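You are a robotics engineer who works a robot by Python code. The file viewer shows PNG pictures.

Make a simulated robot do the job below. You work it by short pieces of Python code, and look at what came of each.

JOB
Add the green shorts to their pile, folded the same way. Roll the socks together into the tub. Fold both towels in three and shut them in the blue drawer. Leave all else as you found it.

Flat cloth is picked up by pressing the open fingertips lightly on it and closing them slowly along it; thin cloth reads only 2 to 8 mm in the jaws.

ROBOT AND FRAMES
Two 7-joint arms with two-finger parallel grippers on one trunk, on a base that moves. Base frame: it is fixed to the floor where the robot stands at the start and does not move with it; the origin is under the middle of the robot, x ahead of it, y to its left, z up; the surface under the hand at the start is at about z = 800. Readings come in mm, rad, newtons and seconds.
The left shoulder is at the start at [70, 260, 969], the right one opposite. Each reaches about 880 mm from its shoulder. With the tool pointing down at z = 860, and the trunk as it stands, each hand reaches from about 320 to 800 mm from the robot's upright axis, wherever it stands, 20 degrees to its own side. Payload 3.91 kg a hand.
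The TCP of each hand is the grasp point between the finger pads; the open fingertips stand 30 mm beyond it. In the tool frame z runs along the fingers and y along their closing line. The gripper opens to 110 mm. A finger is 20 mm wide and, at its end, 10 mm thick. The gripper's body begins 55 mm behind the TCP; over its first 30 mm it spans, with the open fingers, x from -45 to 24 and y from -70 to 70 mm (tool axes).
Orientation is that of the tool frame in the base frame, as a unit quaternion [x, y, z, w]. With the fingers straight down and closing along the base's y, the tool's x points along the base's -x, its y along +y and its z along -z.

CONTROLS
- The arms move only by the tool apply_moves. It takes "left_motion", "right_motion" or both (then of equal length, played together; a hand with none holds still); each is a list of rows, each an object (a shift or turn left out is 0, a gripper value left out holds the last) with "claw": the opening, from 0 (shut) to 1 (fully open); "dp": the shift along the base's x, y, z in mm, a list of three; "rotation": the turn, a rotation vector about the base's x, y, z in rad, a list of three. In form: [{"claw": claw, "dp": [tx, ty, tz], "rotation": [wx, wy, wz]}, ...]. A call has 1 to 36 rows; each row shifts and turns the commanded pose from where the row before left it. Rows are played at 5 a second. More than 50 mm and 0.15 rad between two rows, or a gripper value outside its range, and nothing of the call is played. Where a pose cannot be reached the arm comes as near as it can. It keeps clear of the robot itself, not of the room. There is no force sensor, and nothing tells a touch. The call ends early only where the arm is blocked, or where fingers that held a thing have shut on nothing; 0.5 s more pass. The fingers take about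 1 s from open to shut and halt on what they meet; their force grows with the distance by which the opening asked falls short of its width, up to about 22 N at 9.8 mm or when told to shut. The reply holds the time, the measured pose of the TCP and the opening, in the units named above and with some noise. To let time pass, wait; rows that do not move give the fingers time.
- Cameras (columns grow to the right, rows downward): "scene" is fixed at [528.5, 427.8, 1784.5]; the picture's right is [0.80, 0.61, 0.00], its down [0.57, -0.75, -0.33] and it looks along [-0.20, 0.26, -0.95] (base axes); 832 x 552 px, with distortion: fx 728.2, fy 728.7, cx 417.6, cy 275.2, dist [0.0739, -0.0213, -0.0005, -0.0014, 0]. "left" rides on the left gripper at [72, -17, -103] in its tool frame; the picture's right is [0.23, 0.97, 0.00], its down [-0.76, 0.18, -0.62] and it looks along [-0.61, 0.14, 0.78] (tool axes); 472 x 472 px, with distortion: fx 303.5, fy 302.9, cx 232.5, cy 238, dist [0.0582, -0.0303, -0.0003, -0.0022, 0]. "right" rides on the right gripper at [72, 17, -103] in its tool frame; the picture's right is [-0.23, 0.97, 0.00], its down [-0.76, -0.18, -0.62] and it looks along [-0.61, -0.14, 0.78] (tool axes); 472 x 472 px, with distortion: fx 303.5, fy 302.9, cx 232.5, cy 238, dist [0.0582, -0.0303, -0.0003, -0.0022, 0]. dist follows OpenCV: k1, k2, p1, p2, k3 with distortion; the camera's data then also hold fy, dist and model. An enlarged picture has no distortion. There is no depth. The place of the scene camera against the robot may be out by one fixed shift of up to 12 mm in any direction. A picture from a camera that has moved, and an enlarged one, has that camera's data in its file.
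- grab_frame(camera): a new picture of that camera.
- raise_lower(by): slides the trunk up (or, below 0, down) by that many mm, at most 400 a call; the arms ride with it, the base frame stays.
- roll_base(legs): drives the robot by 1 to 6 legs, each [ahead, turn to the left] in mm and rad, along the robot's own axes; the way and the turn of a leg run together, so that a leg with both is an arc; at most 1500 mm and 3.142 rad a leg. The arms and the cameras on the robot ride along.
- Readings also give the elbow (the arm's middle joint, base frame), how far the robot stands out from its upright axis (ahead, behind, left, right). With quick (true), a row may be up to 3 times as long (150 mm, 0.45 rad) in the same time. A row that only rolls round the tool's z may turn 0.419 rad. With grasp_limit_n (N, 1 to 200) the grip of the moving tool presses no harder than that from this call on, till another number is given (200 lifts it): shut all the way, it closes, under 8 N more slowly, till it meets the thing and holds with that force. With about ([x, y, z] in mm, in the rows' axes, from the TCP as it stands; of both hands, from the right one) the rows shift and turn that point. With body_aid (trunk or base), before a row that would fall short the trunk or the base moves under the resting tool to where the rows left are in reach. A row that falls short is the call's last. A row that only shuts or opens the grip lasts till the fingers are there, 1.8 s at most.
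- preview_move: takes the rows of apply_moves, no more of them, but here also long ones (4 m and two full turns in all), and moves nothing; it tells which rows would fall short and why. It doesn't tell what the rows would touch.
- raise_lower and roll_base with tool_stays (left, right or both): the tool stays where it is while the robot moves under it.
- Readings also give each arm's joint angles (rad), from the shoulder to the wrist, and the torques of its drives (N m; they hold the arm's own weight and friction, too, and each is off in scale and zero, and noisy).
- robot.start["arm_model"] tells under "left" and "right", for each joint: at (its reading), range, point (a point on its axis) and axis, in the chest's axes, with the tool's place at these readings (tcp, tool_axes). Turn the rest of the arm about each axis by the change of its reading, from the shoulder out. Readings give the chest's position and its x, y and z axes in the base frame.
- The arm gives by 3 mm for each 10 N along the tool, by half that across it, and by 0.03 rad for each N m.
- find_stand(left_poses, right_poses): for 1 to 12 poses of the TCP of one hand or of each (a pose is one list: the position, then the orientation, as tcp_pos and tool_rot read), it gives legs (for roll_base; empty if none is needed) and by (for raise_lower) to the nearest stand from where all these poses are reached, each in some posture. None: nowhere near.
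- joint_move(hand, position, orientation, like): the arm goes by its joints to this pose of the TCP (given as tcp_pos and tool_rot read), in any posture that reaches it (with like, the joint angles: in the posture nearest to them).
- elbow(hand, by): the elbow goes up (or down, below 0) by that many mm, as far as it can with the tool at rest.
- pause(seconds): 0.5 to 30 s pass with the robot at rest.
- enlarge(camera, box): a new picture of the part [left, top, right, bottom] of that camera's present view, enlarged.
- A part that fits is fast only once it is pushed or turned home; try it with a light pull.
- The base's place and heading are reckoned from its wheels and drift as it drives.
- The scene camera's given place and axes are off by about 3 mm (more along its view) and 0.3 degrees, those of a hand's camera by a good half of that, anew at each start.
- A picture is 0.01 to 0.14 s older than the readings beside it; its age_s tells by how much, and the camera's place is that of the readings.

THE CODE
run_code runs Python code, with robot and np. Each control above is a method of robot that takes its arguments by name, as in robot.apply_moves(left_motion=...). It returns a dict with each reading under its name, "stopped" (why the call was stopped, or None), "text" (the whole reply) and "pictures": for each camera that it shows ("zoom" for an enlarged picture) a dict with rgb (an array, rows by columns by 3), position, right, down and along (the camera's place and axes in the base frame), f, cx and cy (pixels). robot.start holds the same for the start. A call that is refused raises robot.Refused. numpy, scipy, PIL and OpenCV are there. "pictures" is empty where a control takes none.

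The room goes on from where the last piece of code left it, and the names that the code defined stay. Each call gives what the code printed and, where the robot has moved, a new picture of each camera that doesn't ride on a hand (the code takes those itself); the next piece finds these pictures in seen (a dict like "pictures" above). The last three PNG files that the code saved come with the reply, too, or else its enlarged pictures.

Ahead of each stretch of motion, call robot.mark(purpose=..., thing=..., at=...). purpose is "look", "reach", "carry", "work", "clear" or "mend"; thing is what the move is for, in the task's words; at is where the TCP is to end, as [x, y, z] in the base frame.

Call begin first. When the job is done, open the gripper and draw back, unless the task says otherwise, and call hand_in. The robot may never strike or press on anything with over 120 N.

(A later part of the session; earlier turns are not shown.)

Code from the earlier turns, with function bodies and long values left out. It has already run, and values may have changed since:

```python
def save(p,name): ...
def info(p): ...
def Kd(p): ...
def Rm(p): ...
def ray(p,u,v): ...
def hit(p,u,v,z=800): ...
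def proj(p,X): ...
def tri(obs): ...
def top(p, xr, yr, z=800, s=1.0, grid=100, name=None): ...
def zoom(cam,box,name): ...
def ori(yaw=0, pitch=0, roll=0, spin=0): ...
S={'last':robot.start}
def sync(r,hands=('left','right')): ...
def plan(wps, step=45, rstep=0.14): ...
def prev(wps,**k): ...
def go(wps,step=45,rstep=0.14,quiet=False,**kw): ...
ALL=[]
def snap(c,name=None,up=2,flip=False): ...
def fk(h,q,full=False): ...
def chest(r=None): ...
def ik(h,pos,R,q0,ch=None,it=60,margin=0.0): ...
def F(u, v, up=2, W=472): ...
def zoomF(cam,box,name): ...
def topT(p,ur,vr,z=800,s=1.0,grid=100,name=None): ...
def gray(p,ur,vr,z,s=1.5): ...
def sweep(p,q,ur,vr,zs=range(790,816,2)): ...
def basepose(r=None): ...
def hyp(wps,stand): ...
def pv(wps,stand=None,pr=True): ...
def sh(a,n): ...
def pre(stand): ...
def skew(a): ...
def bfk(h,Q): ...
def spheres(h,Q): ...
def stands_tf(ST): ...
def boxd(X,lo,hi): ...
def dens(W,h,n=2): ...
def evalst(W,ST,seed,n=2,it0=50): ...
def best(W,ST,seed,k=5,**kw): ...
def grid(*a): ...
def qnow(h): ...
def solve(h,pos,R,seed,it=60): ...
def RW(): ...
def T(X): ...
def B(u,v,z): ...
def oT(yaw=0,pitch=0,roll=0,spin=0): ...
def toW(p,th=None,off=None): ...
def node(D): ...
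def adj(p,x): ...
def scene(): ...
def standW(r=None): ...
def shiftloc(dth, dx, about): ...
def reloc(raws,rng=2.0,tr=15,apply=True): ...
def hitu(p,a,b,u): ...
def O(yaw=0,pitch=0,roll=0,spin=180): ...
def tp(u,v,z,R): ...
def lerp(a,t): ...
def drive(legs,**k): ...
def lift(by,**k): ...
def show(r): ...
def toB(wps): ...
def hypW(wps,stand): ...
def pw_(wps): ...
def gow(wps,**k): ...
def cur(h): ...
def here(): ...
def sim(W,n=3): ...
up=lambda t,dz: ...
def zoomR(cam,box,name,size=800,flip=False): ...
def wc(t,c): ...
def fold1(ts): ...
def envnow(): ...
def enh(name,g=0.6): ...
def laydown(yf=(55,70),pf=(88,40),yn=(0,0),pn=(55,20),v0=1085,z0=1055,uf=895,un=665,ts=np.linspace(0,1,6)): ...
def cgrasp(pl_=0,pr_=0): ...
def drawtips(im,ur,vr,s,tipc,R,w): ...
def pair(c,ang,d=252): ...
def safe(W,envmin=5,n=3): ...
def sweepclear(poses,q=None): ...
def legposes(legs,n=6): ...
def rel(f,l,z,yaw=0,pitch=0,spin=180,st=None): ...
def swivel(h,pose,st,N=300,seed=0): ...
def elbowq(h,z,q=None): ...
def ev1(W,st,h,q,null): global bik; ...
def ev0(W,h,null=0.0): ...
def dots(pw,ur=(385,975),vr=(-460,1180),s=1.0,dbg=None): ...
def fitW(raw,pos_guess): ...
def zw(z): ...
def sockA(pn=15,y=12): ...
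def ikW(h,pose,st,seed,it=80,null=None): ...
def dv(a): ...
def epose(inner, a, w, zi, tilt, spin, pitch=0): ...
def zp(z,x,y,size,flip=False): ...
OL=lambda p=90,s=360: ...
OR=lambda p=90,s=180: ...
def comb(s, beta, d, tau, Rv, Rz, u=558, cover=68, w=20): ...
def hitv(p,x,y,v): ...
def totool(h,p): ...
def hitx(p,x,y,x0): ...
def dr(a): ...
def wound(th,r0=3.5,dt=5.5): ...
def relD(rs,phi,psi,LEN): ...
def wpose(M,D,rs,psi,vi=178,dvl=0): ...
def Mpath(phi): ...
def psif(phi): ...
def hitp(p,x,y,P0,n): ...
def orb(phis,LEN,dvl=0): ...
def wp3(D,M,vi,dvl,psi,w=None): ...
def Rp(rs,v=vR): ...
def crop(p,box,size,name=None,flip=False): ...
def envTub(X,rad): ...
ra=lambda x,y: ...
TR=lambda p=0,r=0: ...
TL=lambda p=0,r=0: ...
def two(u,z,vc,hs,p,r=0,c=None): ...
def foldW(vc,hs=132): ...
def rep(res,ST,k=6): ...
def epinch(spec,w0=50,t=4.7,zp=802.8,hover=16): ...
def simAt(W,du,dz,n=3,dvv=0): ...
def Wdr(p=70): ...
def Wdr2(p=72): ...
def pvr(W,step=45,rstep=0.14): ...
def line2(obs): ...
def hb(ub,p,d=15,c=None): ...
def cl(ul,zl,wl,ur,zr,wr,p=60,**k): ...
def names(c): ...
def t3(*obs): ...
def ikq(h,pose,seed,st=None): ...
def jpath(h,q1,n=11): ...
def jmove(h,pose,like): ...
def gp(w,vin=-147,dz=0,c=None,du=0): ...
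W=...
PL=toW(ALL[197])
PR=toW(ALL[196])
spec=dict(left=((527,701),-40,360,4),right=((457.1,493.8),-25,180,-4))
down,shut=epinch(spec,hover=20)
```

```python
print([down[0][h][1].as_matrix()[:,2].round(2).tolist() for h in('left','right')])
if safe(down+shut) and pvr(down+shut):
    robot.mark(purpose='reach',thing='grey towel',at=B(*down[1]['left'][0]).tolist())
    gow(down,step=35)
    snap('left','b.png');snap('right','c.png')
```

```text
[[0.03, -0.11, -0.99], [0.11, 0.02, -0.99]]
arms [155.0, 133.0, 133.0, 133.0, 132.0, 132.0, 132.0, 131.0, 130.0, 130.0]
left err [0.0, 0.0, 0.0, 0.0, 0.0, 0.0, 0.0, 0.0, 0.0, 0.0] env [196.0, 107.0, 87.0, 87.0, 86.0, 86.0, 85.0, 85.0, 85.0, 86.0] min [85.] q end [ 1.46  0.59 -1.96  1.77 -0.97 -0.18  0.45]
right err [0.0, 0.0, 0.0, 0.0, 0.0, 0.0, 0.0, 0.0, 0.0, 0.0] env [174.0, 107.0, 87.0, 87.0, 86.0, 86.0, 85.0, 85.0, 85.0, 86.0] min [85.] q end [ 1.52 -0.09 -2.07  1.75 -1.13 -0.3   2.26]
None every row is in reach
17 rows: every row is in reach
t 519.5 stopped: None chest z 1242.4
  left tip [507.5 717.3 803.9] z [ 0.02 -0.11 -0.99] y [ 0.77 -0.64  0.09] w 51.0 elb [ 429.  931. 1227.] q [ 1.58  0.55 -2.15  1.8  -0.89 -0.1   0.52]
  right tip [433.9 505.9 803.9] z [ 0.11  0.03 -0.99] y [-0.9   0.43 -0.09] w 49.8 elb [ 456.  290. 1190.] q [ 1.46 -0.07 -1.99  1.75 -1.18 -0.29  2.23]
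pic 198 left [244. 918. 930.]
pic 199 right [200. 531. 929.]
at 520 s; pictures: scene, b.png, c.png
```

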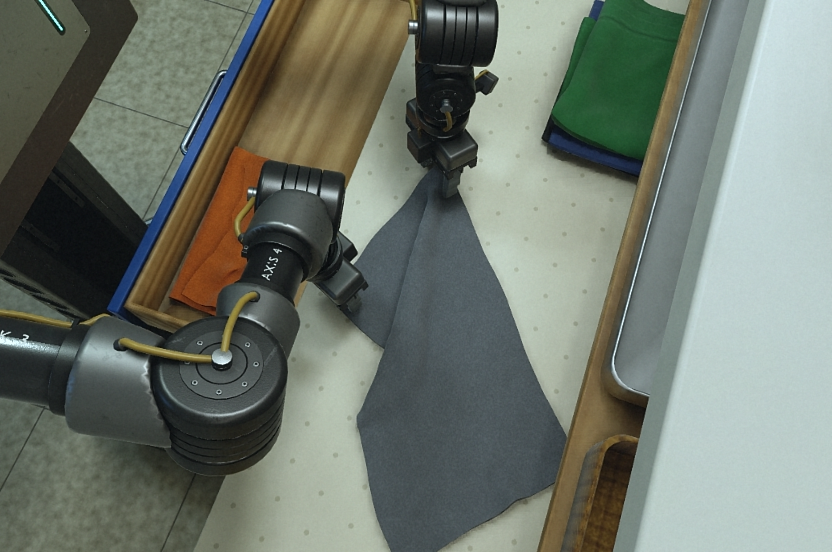

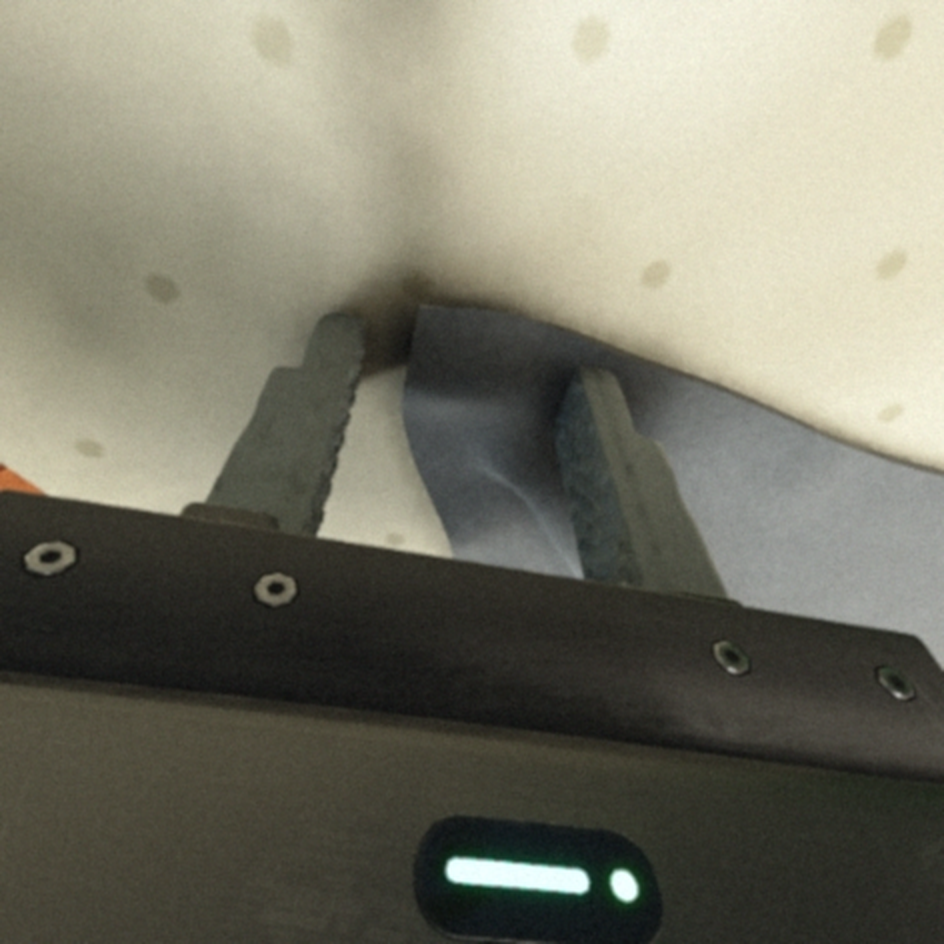

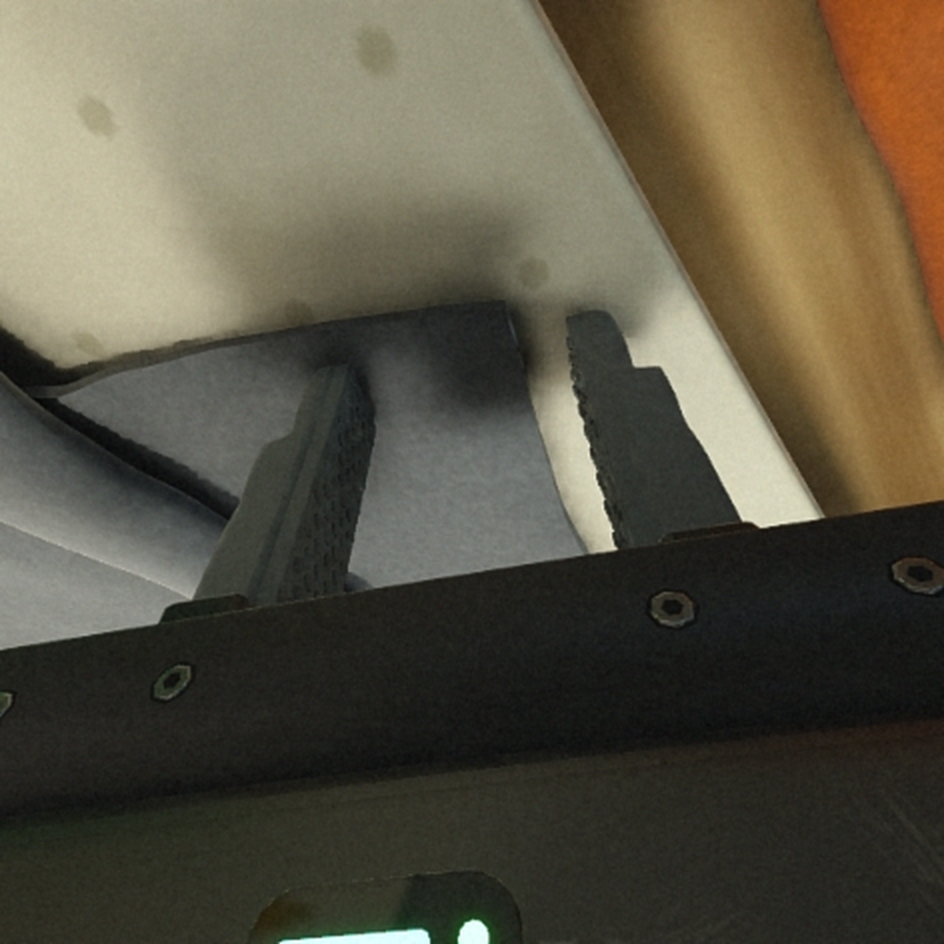

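```python
vc=535;hs=117
W=[dict(left=tp(525,690,890,O(-20,5,0,270)),right=tp(490,465,890,O(-12,5,0,90))),two(560,1100,vc+10,hs,15),two(620,1200,vc,hs,33),two(665,1290,vc,hs,48)]
if safe(shut+W) and pvr(shut+W):
    gow(shut)
    if S['ok'] and min(S['last']['left_grip_width'],S['last']['right_grip_width'])>2.5:
        robot.mark(purpose='work',thing='grey towel',at=B(*W[-1]['left'][0]).tolist())
        gow(W,step=38)
    snap('left','b.png');snap('right','c.png');z=zoomR('scene',[380,0,680,450],'a.png',900)
```

```text
arms [133.0, 133.0, 132.0, 132.0, 132.0, 131.0, 130.0, 130.0, 114.0, 118.0, 118.0, 118.0]
left err [0.0, 0.0, 0.0, 0.0, 0.0, 0.0, 0.0, 0.0, 0.0, 0.0, 0.0, 0.0] env [87.0, 87.0, 86.0, 86.0, 85.0, 85.0, 85.0, 86.0, 160.0, 115.0, 90.0, 55.0] min [55.] q end [ 2.47  0.33 -2.06  1.78 -1.11 -0.04  1.44]
right err [0.0, 0.0, 0.0, 0.0, 0.0, 0.0, 0.0, 0.0, 0.0, 0.0, 0.0, 0.0] env [87.0, 87.0, 86.0, 86.0, 85.0, 85.0, 85.0, 86.0, 176.0, 115.0, 90.0, 55.0] min [55.] q end [ 2.46  0.13 -2.05  1.66 -1.09  0.01  1.51]
None every row is in reach
21 rows: every row is in reach
t 521.5 stopped: None chest z 1242.0
  left tip [523.7 704.4 803.8] z [ 0.08 -0.16 -0.98] y [ 0.76 -0.63  0.16] w 7.3 elb [ 427.  934. 1221.] q [ 1.56  0.55 -2.13  1.78 -0.84 -0.14  0.49]
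  right tip [452.6 496.7 804.1] z [ 0.17 -0.   -0.99] y [-0.89  0.42 -0.16] w 6.3 elb [ 456.  291. 1193.] q [ 1.48 -0.07 -2.01  1.74 -1.2  -0.33  2.23]
t 525.2 stopped: None chest z 1242.1
  left tip [ 664.3  652.5 1289.3] z [ 0.74 -0.01 -0.67] y [ 0.67 -0.    0.74] w 7.1 elb [ 341.  863. 1507.] q [ 2.42  0.35 -1.96  1.77 -1.19 -0.07  1.41]
  right tip [ 664.9  419.8 1290.1] z [ 0.74  0.   -0.67] y [-0.67 -0.   -0.74] w 4.4 elb [ 349.  207. 1511.] q [ 2.39  0.16 -1.93  1.64 -1.2  -0.04  1.46]
pic 200 left [ 282.  855. 1366.]
pic 201 right [ 403.  496. 1366.]
at 529 s; pictures: scene, b.png, c.png, a.png
```

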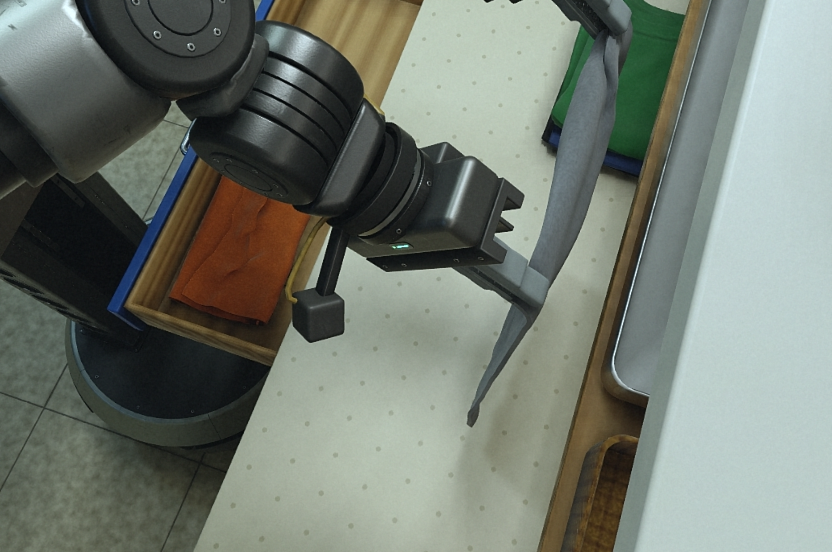

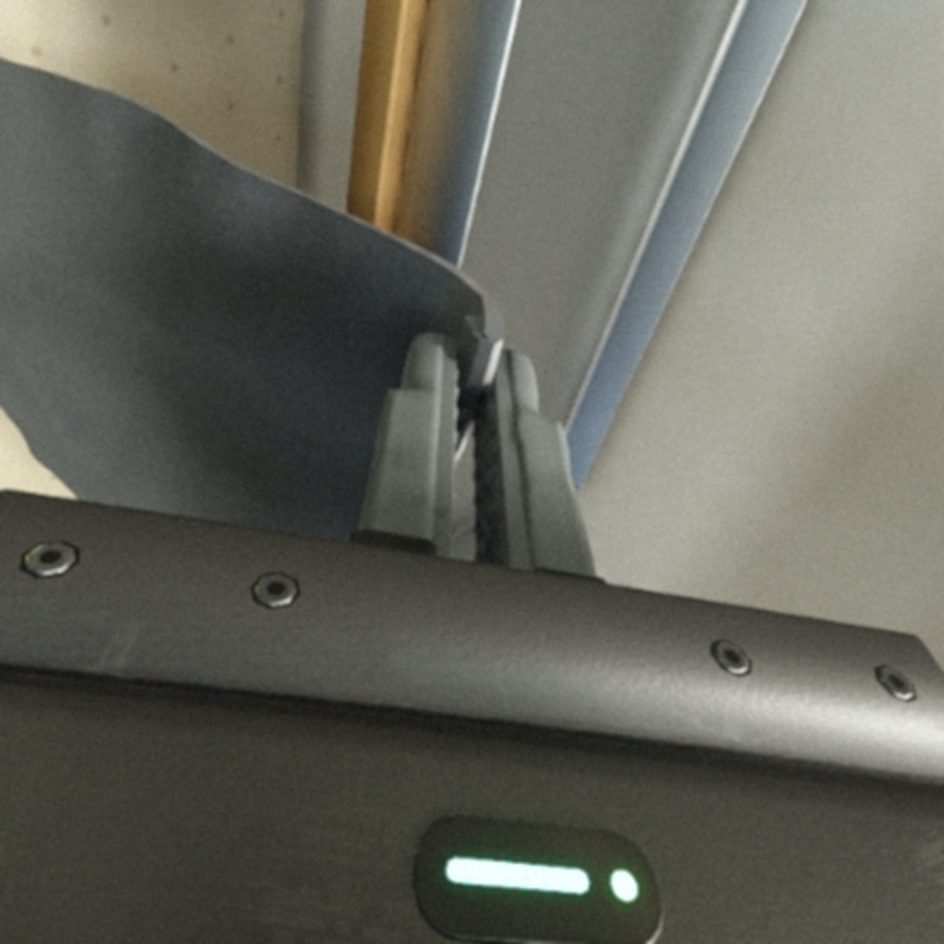

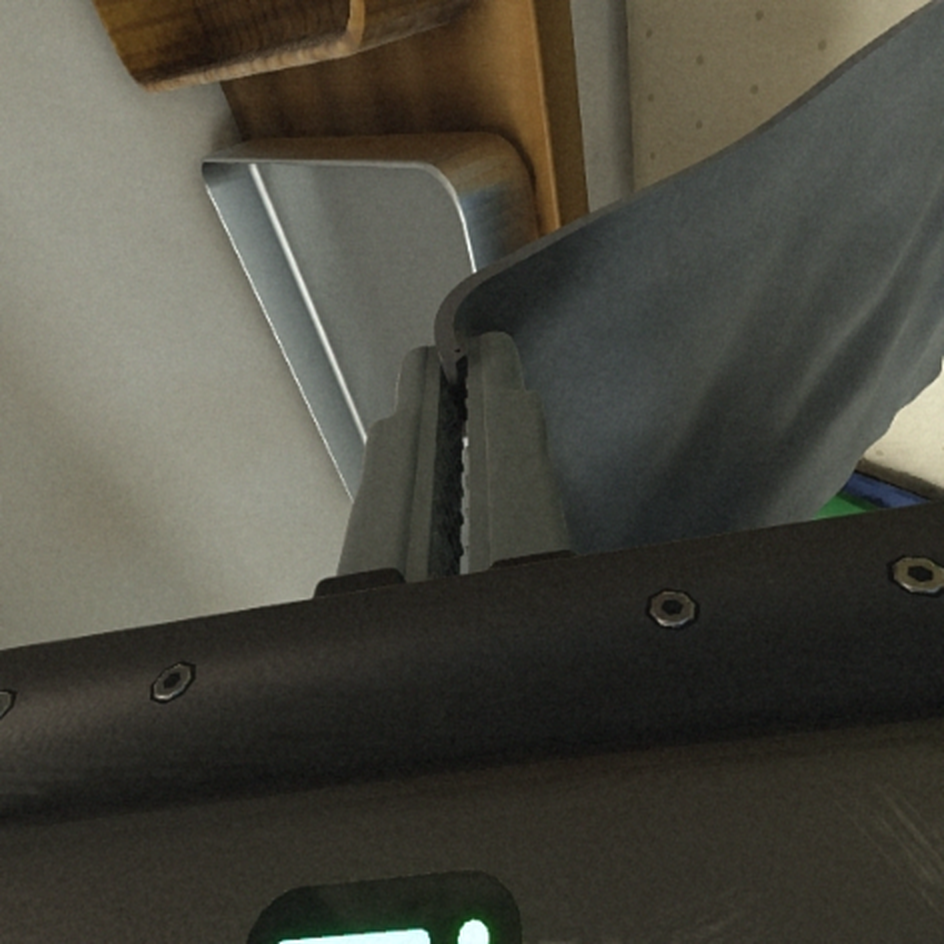

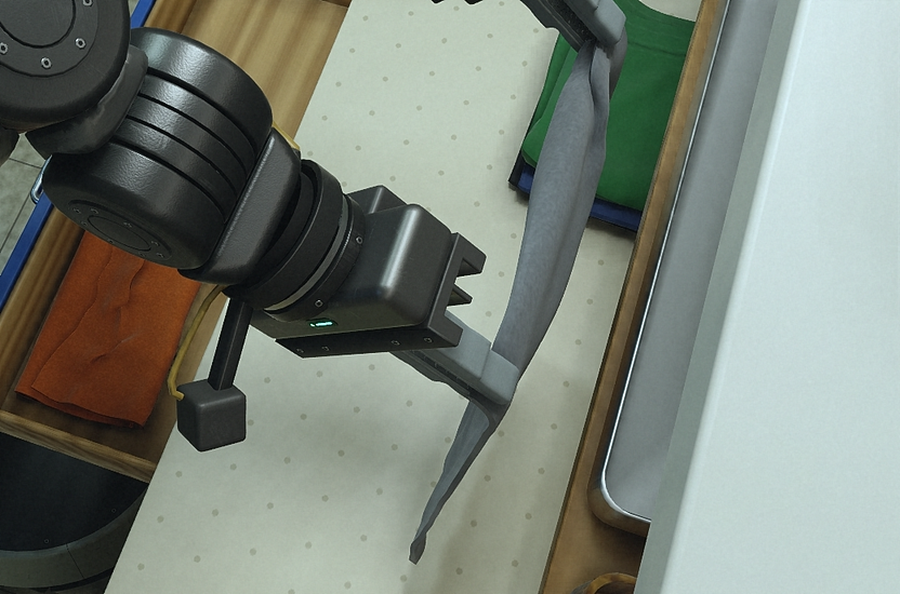

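```python
hs=118
W=[two(680,1262,vc,hs,46),two(620,1206,vc,hs,37),two(526,1106,vc,hs,22),two(431,1005,vc,hs,8)]
if safe(W) and pvr(W,step=28):
    gow(W,step=28)
    snap('left','b.png'); snap('right','c.png'); s=scene(); top(s,(320,800),(250,850),804,1.6,grid=50,name='a.png')
```

```text
arms [118.0, 120.0, 120.0, 120.0, 120.0]
left err [0.0, 0.0, 0.0, 0.0, 0.0] env [55.0, 40.0, 98.0, 163.0, 233.0] min [40.] q end [ 2.13  0.32 -2.1   2.36 -1.02  0.03  1.95]
right err [0.0, 0.0, 0.0, 0.0, 0.0] env [55.0, 40.0, 98.0, 163.0, 233.0] min [40.] q end [ 2.12  0.12 -2.04  2.23 -1.    0.08  2.03]
None every row is in reach
15 rows: every row is in reach
t 532.1 stopped: None chest z 1243.0
  left tip [ 430.3  653.3 1004.8] z [ 0.14 -0.   -0.99] y [0.99 0.   0.14] w 7.3 elb [ 418.  861. 1405.] q [ 2.07  0.35 -2.01  2.36 -1.12  0.02  1.95]
  right tip [ 430.9  417.9 1005.2] z [ 0.14 -0.   -0.99] y [-0.99 -0.   -0.14] w 4.4 elb [ 428.  208. 1398.] q [ 2.02  0.15 -1.91  2.22 -1.16  0.06  2.02]
pic 202 left [ 131.  805. 1135.]
pic 203 right [ 252.  444. 1134.]
at 533 s; pictures: scene, b.png, c.png, a.png
```

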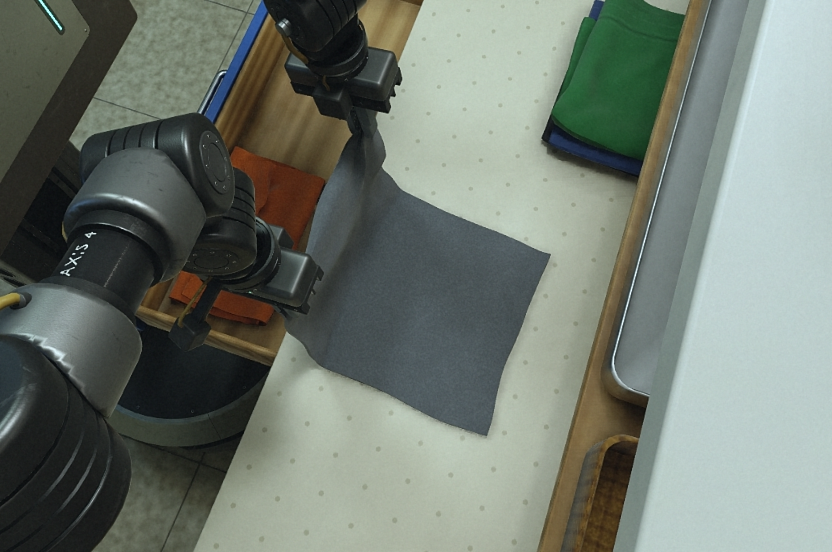

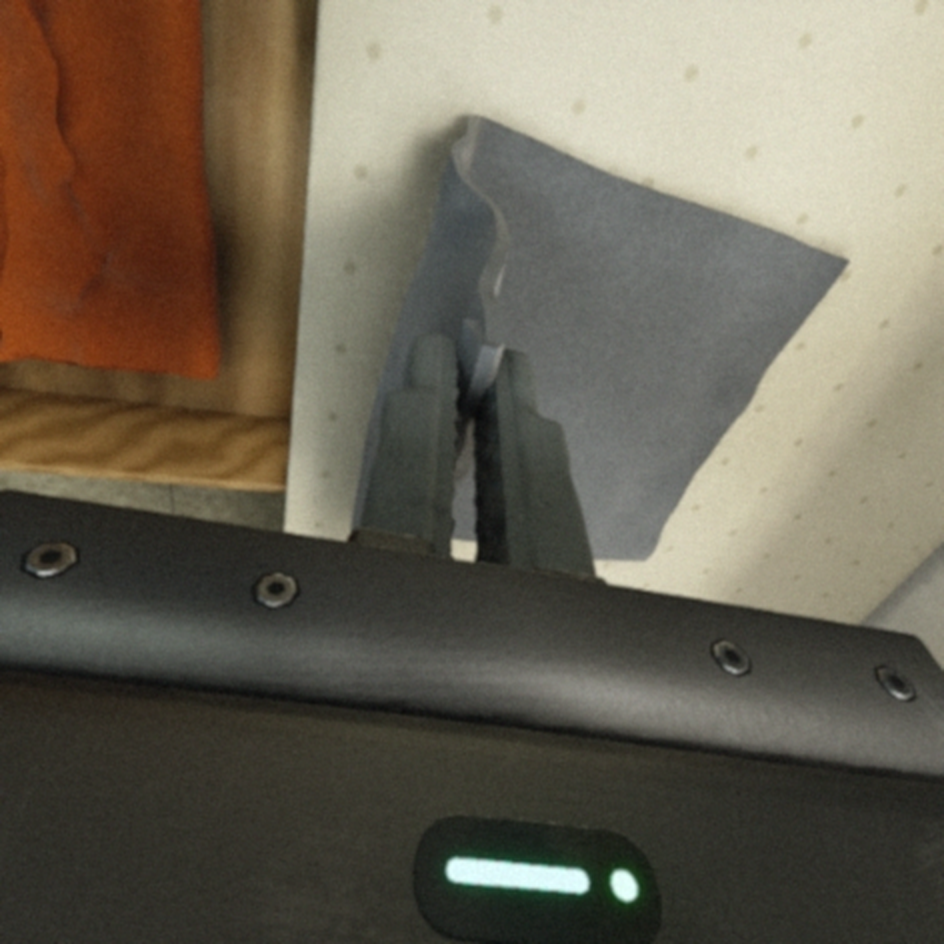

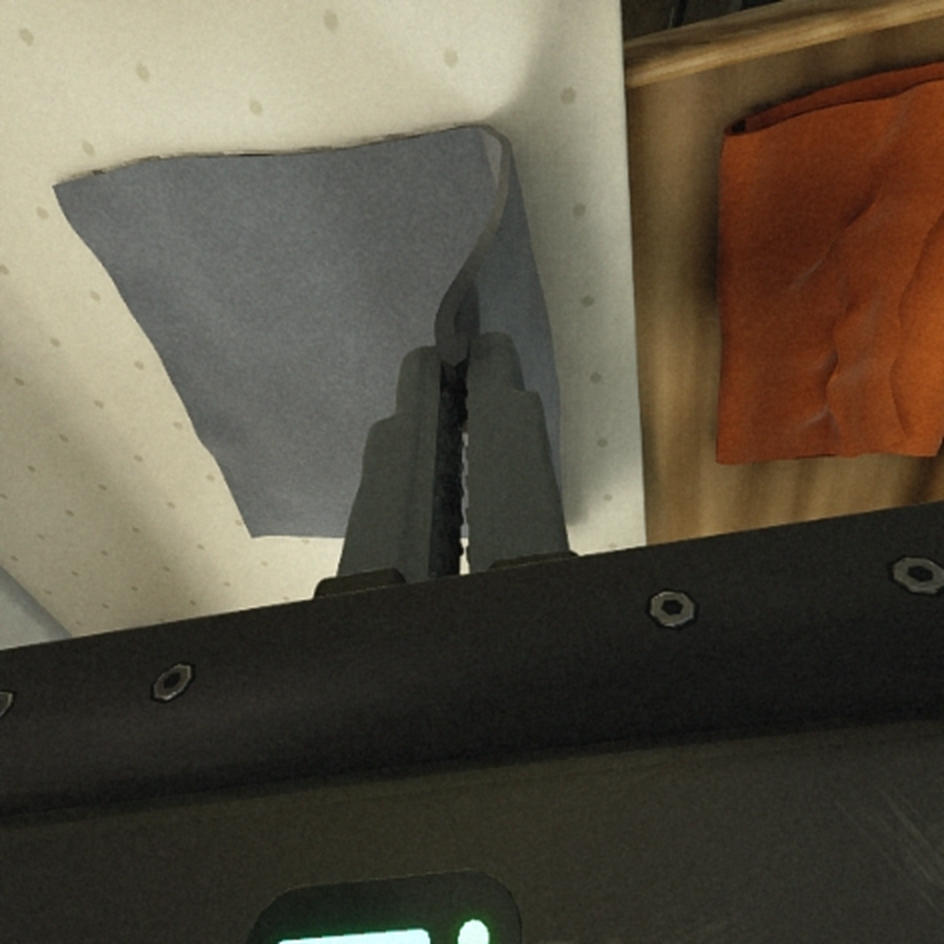

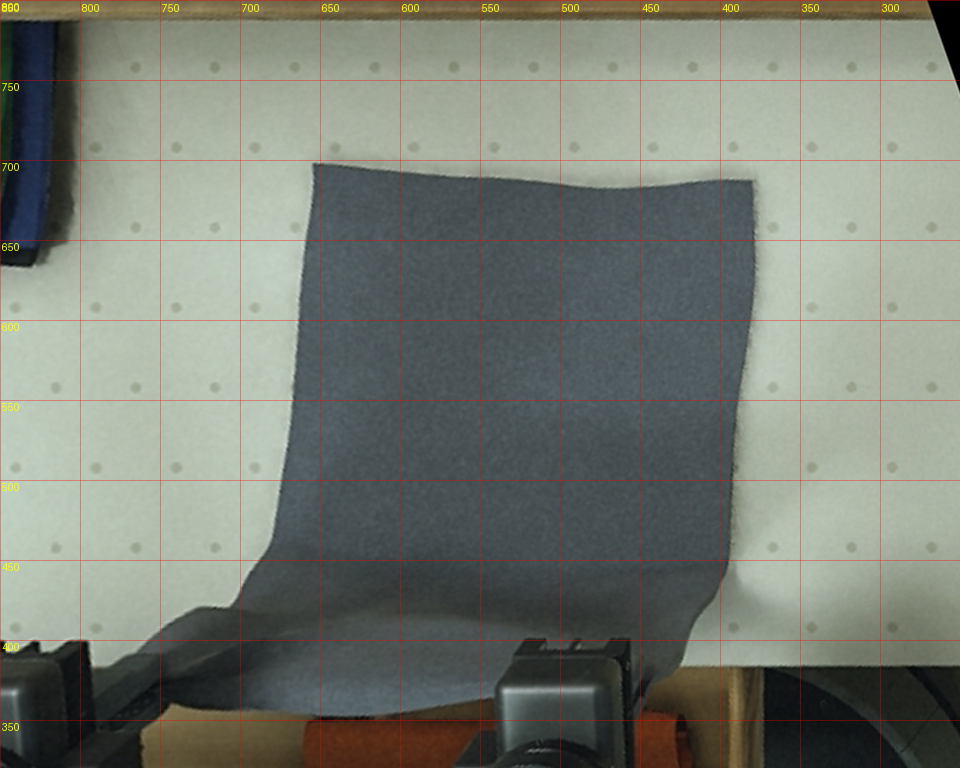

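```python
def two2(u,z,vc,hs,p,sk=0,c=None,**k):
    d=dict(left=tp(u+sk,vc+hs,z,TL(p)),right=tp(u-sk,vc-hs,z,TR(p)))
    if c is not None: d={h:v+(c,) for h,v in d.items()}
    d.update(k);return d
W=[two2(412,958,536,hs,-2,2),two2(432,912,535,hs,-13,4),two2(460,862,534,hs,-23,5),two2(482,820,533,hs,-30,5)]
if safe(W) and pvr(W,step=28):
    gow(W,step=26)
    snap('left','b.png'); snap('right','c.png'); s=scene(); top(s,(320,800),(250,850),804,1.6,grid=50,name='a.png')
```

```text
arms [120.0, 120.0, 120.0, 107.0, 80.0]
left err [0.0, 0.0, 0.0, 0.0, 0.0] env [230.0, 215.0, 182.0, 121.0, 77.0] min [77.] q end [ 1.56  0.12 -2.27  1.24 -1.13  0.68  1.11]
right err [0.0, 0.0, 0.0, 0.0, 0.0] env [220.0, 209.0, 190.0, 129.0, 77.0] min [77.] q end [ 1.55 -0.04 -2.27  1.17 -1.1   0.73  1.19]
None every row is in reach
9 rows: every row is in reach
t 535.7 stopped: None chest z 1242.5
  left tip [487.5 651.  820.1] z [-0.5  -0.01 -0.86] y [ 0.86  0.   -0.5 ] w 7.3 elb [ 468.  778. 1221.] q [ 1.57  0.12 -2.27  1.24 -1.12  0.7   1.1 ]
  right tip [477.  416.5 819.8] z [-0.5   0.   -0.87] y [-0.87 -0.    0.5 ] w 4.4 elb [ 460.  278. 1218.] q [ 1.56 -0.05 -2.28  1.18 -1.08  0.74  1.21]
pic 204 left [267. 848. 945.]
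pic 205 right [378. 484. 945.]
at 536 s; pictures: scene, b.png, c.png, a.png
```

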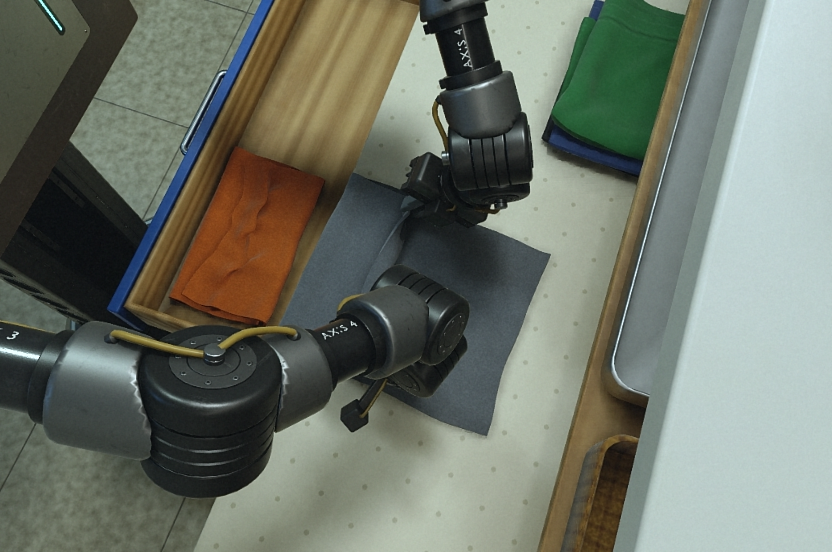

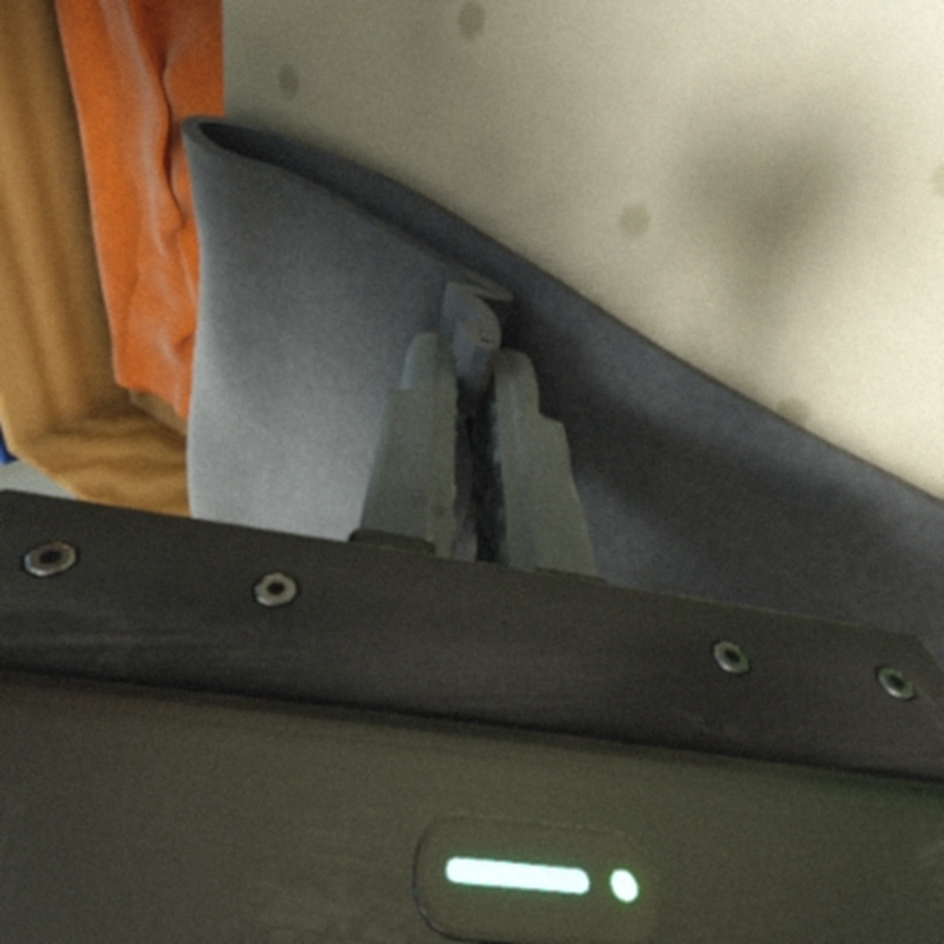

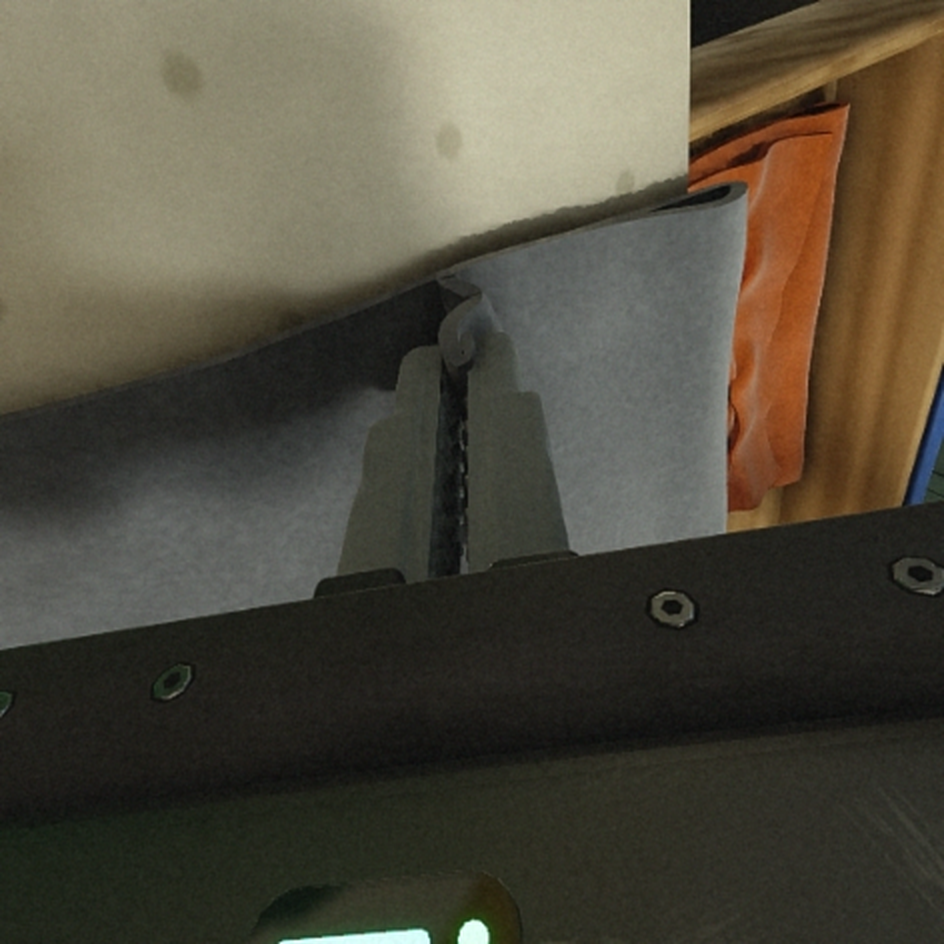

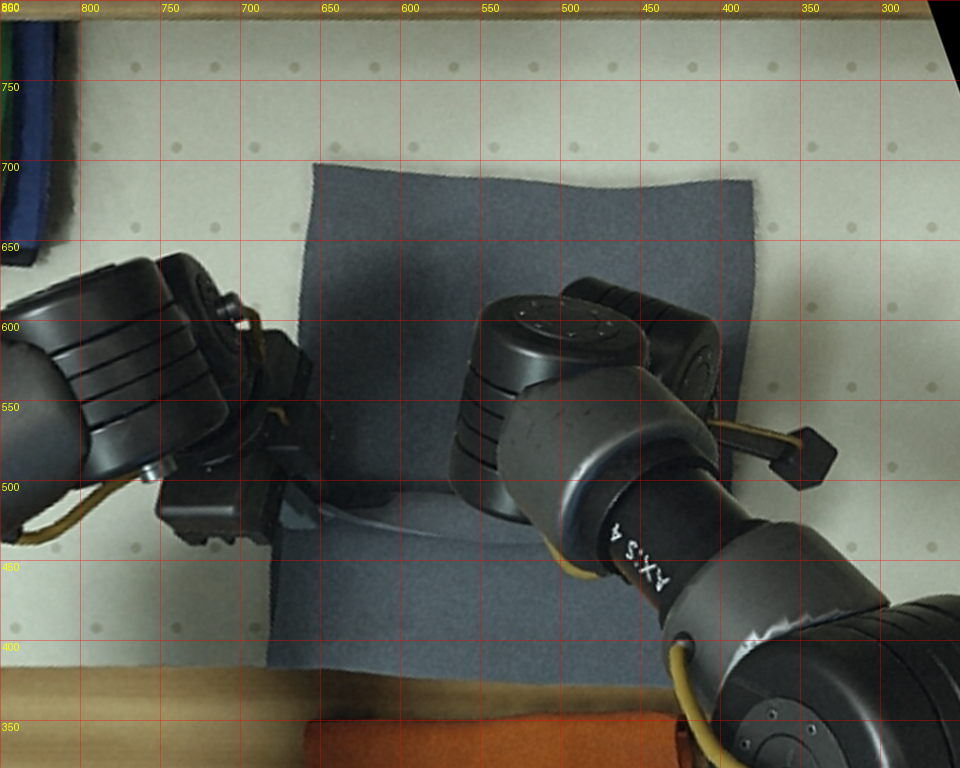

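```python
W=[two2(455,878,534,hs,-20,3),two2(398,922,536,hs,-8,0),two2(388,898,536,hs,-10,0),two2(414,862,535,hs,-20,0),two2(450,834,534,hs,-28,1),two2(481,818,534,hs,-30,2)]
if safe(W) and pvr(W,step=26):
    robot.mark(purpose='mend',thing='grey towel',at=B(*W[-1]['left'][0]).tolist())
    gow(W,step=26)
    snap('left','b.png'); snap('right','c.png'); s=scene(); top(s,(320,800),(250,850),804,1.6,grid=50,name='a.png')
```

```text
arms [80.0, 112.0, 120.0, 120.0, 120.0, 99.0, 79.0]
left err [0.0, 0.0, 0.0, 0.0, 0.0, 0.0, 0.0] env [77.0, 138.0, 203.0, 180.0, 133.0, 94.0, 75.0] min [75.] q end [ 1.56  0.13 -2.26  1.26 -1.13  0.67  1.12]
right err [0.0, 0.0, 0.0, 0.0, 0.0, 0.0, 0.0] env [77.0, 147.0, 197.0, 180.0, 133.0, 94.0, 75.0] min [75.] q end [ 1.54 -0.05 -2.27  1.15 -1.11  0.74  1.18]
None every row is in reach
14 rows: every row is in reach
t 539.4 stopped: None chest z 1241.4
  left tip [481.7 652.  817.9] z [-0.5  -0.   -0.87] y [ 0.87 -0.   -0.5 ] w 7.1 elb [ 467.  782. 1218.] q [ 1.56  0.13 -2.25  1.26 -1.13  0.66  1.11]
  right tip [477.7 417.3 818.1] z [-0.5   0.   -0.87] y [-0.87  0.    0.5 ] w 4.2 elb [ 460.  279. 1210.] q [ 1.54 -0.05 -2.25  1.14 -1.13  0.73  1.16]
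pic 206 left [263. 848. 942.]
pic 207 right [380. 486. 942.]
at 539 s; pictures: scene, b.png, c.png, a.png
```

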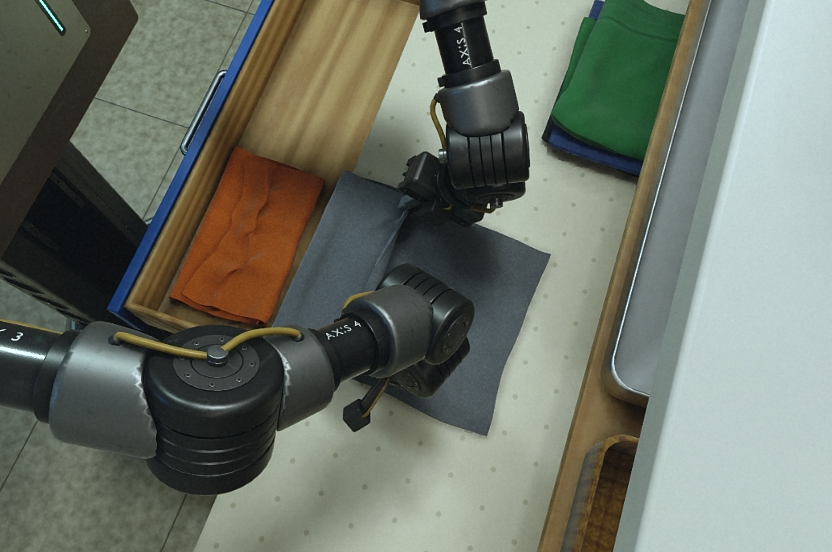

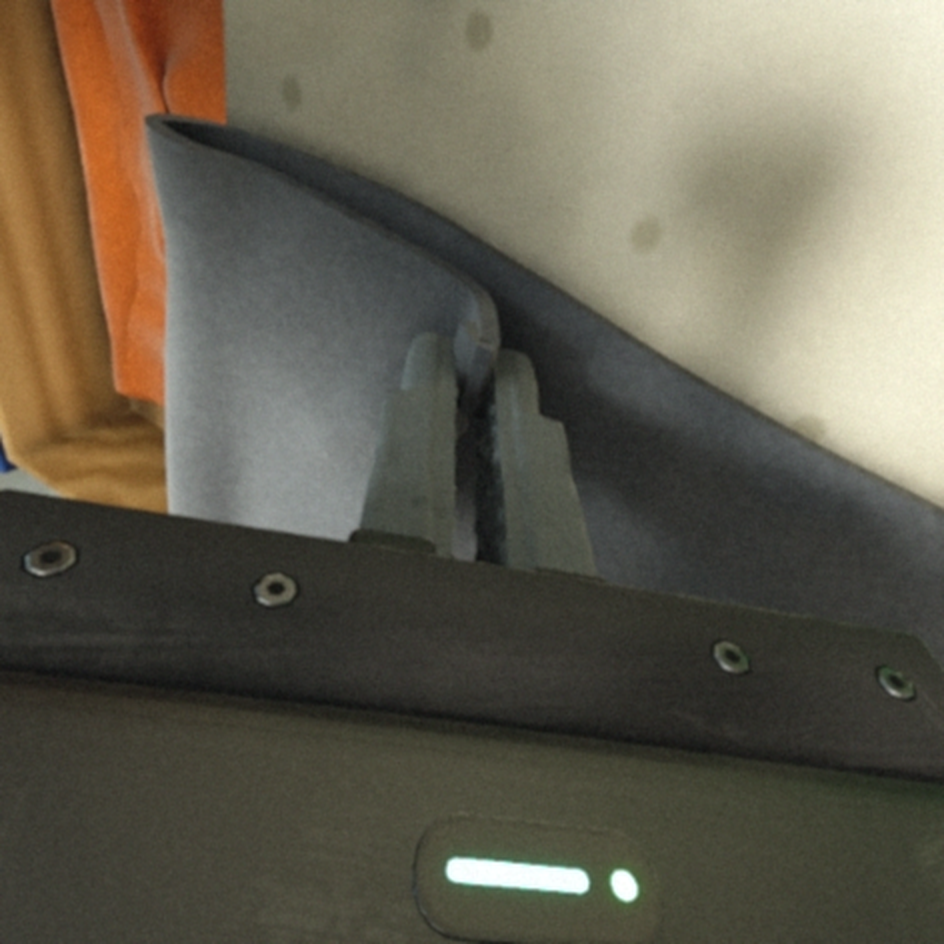

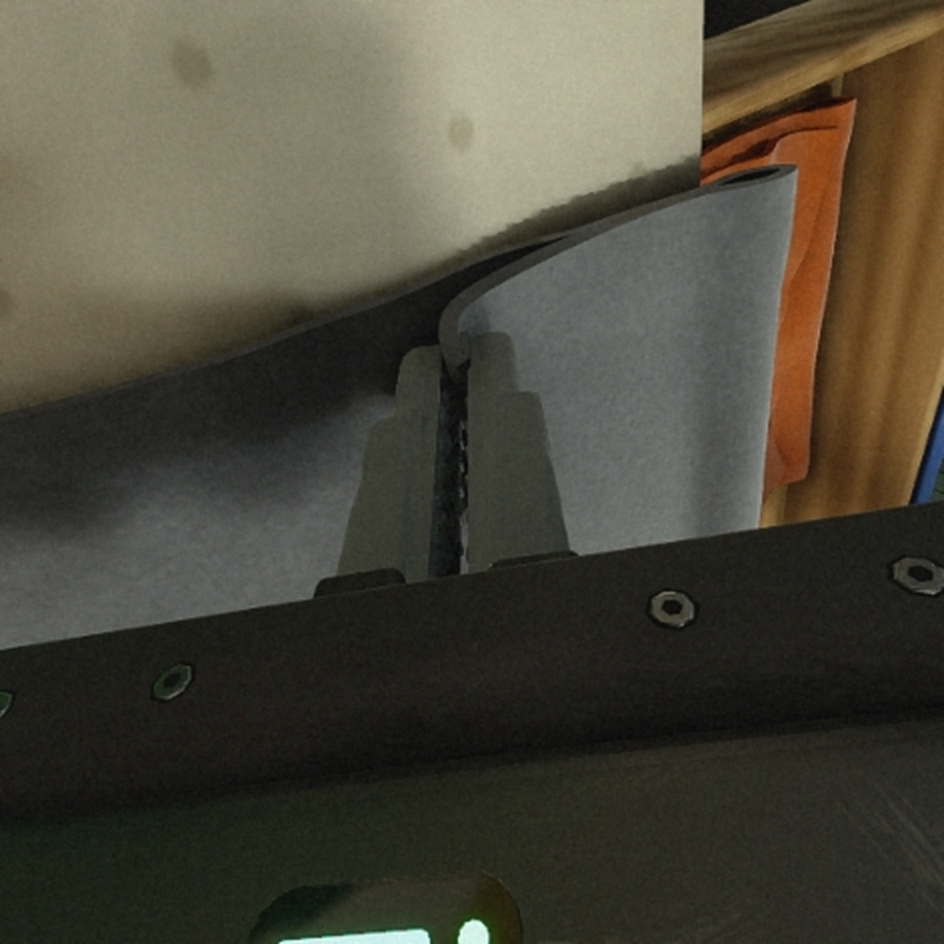

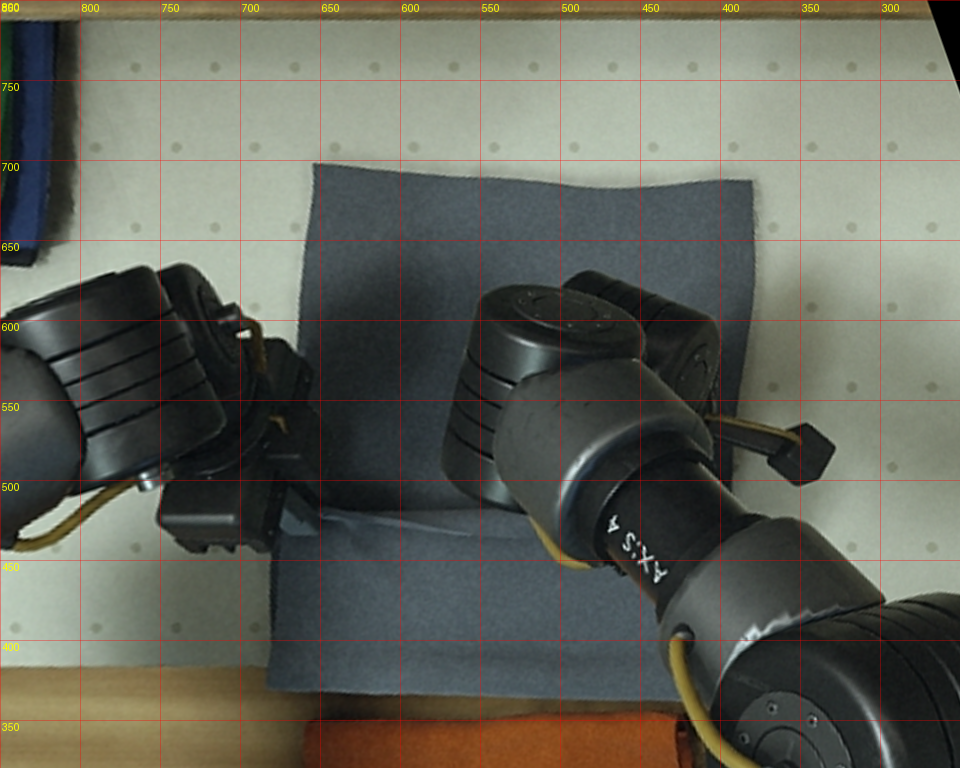

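```python
spec=dict(left=((657.5,642),174,180,-5),right=((647.7,395.3),181,360,5))
down,shut=epinch(spec,hover=20)
W=[two2(486,824,534,hs,-27,2,.22,n=2),two2(495,830,534,hs,-23,2,.34,n=2),two2(530,845,532,hs+2,-15,2,.4),dict(left=tp(615,648,852,O(-3,-6,-3,270))+(.45,),right=tp(610,402,852,O(0,-6,3,90))+(.45,))]+down[:1]
if safe(W+down[1:]+shut) and pvr(W+down[1:]+shut,step=35):
    robot.mark(purpose='clear',thing='grey towel',at=B(*W[2]['left'][0]).tolist())
    gow(W[:3],step=30,quiet=True)
    robot.mark(purpose='reach',thing='grey towel',at=B(*down[1]['left'][0]).tolist())
    gow(W[3:],step=35)
    snap('left','b.png'); snap('right','c.png'); s=scene(); top(s,(320,800),(250,850),808,1.6,grid=50,name='a.png')
```

```text
arms [79.0, 86.0, 93.0, 103.0, 130.0, 104.0, 108.0, 108.0, 106.0, 99.0, 92.0, 98.0, 104.0, 105.0]
left err [0.0, 0.0, 0.0, 0.0, 0.0, 0.0, 0.0, 0.0, 0.0, 2.0, 7.0, 2.0, 0.0, 0.0] env [75.0, 85.0, 95.0, 88.0, 47.0, 16.0, 34.0, 34.0, 35.0, 35.0, 35.0, 35.0, 35.0, 34.0] min [14.] q end [ 1.46 -0.1  -2.53  0.53 -0.92  0.87  0.81]
right err [0.0, 0.0, 0.0, 0.0, 0.0, 0.0, 0.0, 0.0, 0.0, 1.0, 6.0, 2.0, 0.0, 0.0] env [75.0, 85.0, 97.0, 96.0, 55.0, 27.0, 44.0, 44.0, 44.0, 44.0, 45.0, 45.0, 45.0, 44.0] min [26.] q end [ 1.46 -0.17 -2.52  0.53 -0.89  0.87  0.97]
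None every row is in reach
22 rows: every row is in reach
t 543.1 stopped: None chest z 1241.9
  left tip [681.5 639.2 820.6] z [-0.1  -0.08 -0.99] y [ 0.99 -0.11 -0.09] w 49.4 elb [ 458.  696. 1180.] q [ 1.47 -0.11 -2.49  0.47 -0.95  0.84  0.76]
  right tip [672.  396.3 821.3] z [-0.09  0.08 -0.99] y [-1.   -0.03  0.09] w 50.8 elb [ 447.  326. 1178.] q [ 1.46 -0.19 -2.48  0.44 -0.96  0.84  0.89]
pic 208 left [408. 895. 948.]
pic 209 right [523. 500. 948.]
at 543 s; pictures: scene, b.png, c.png, a.png
```

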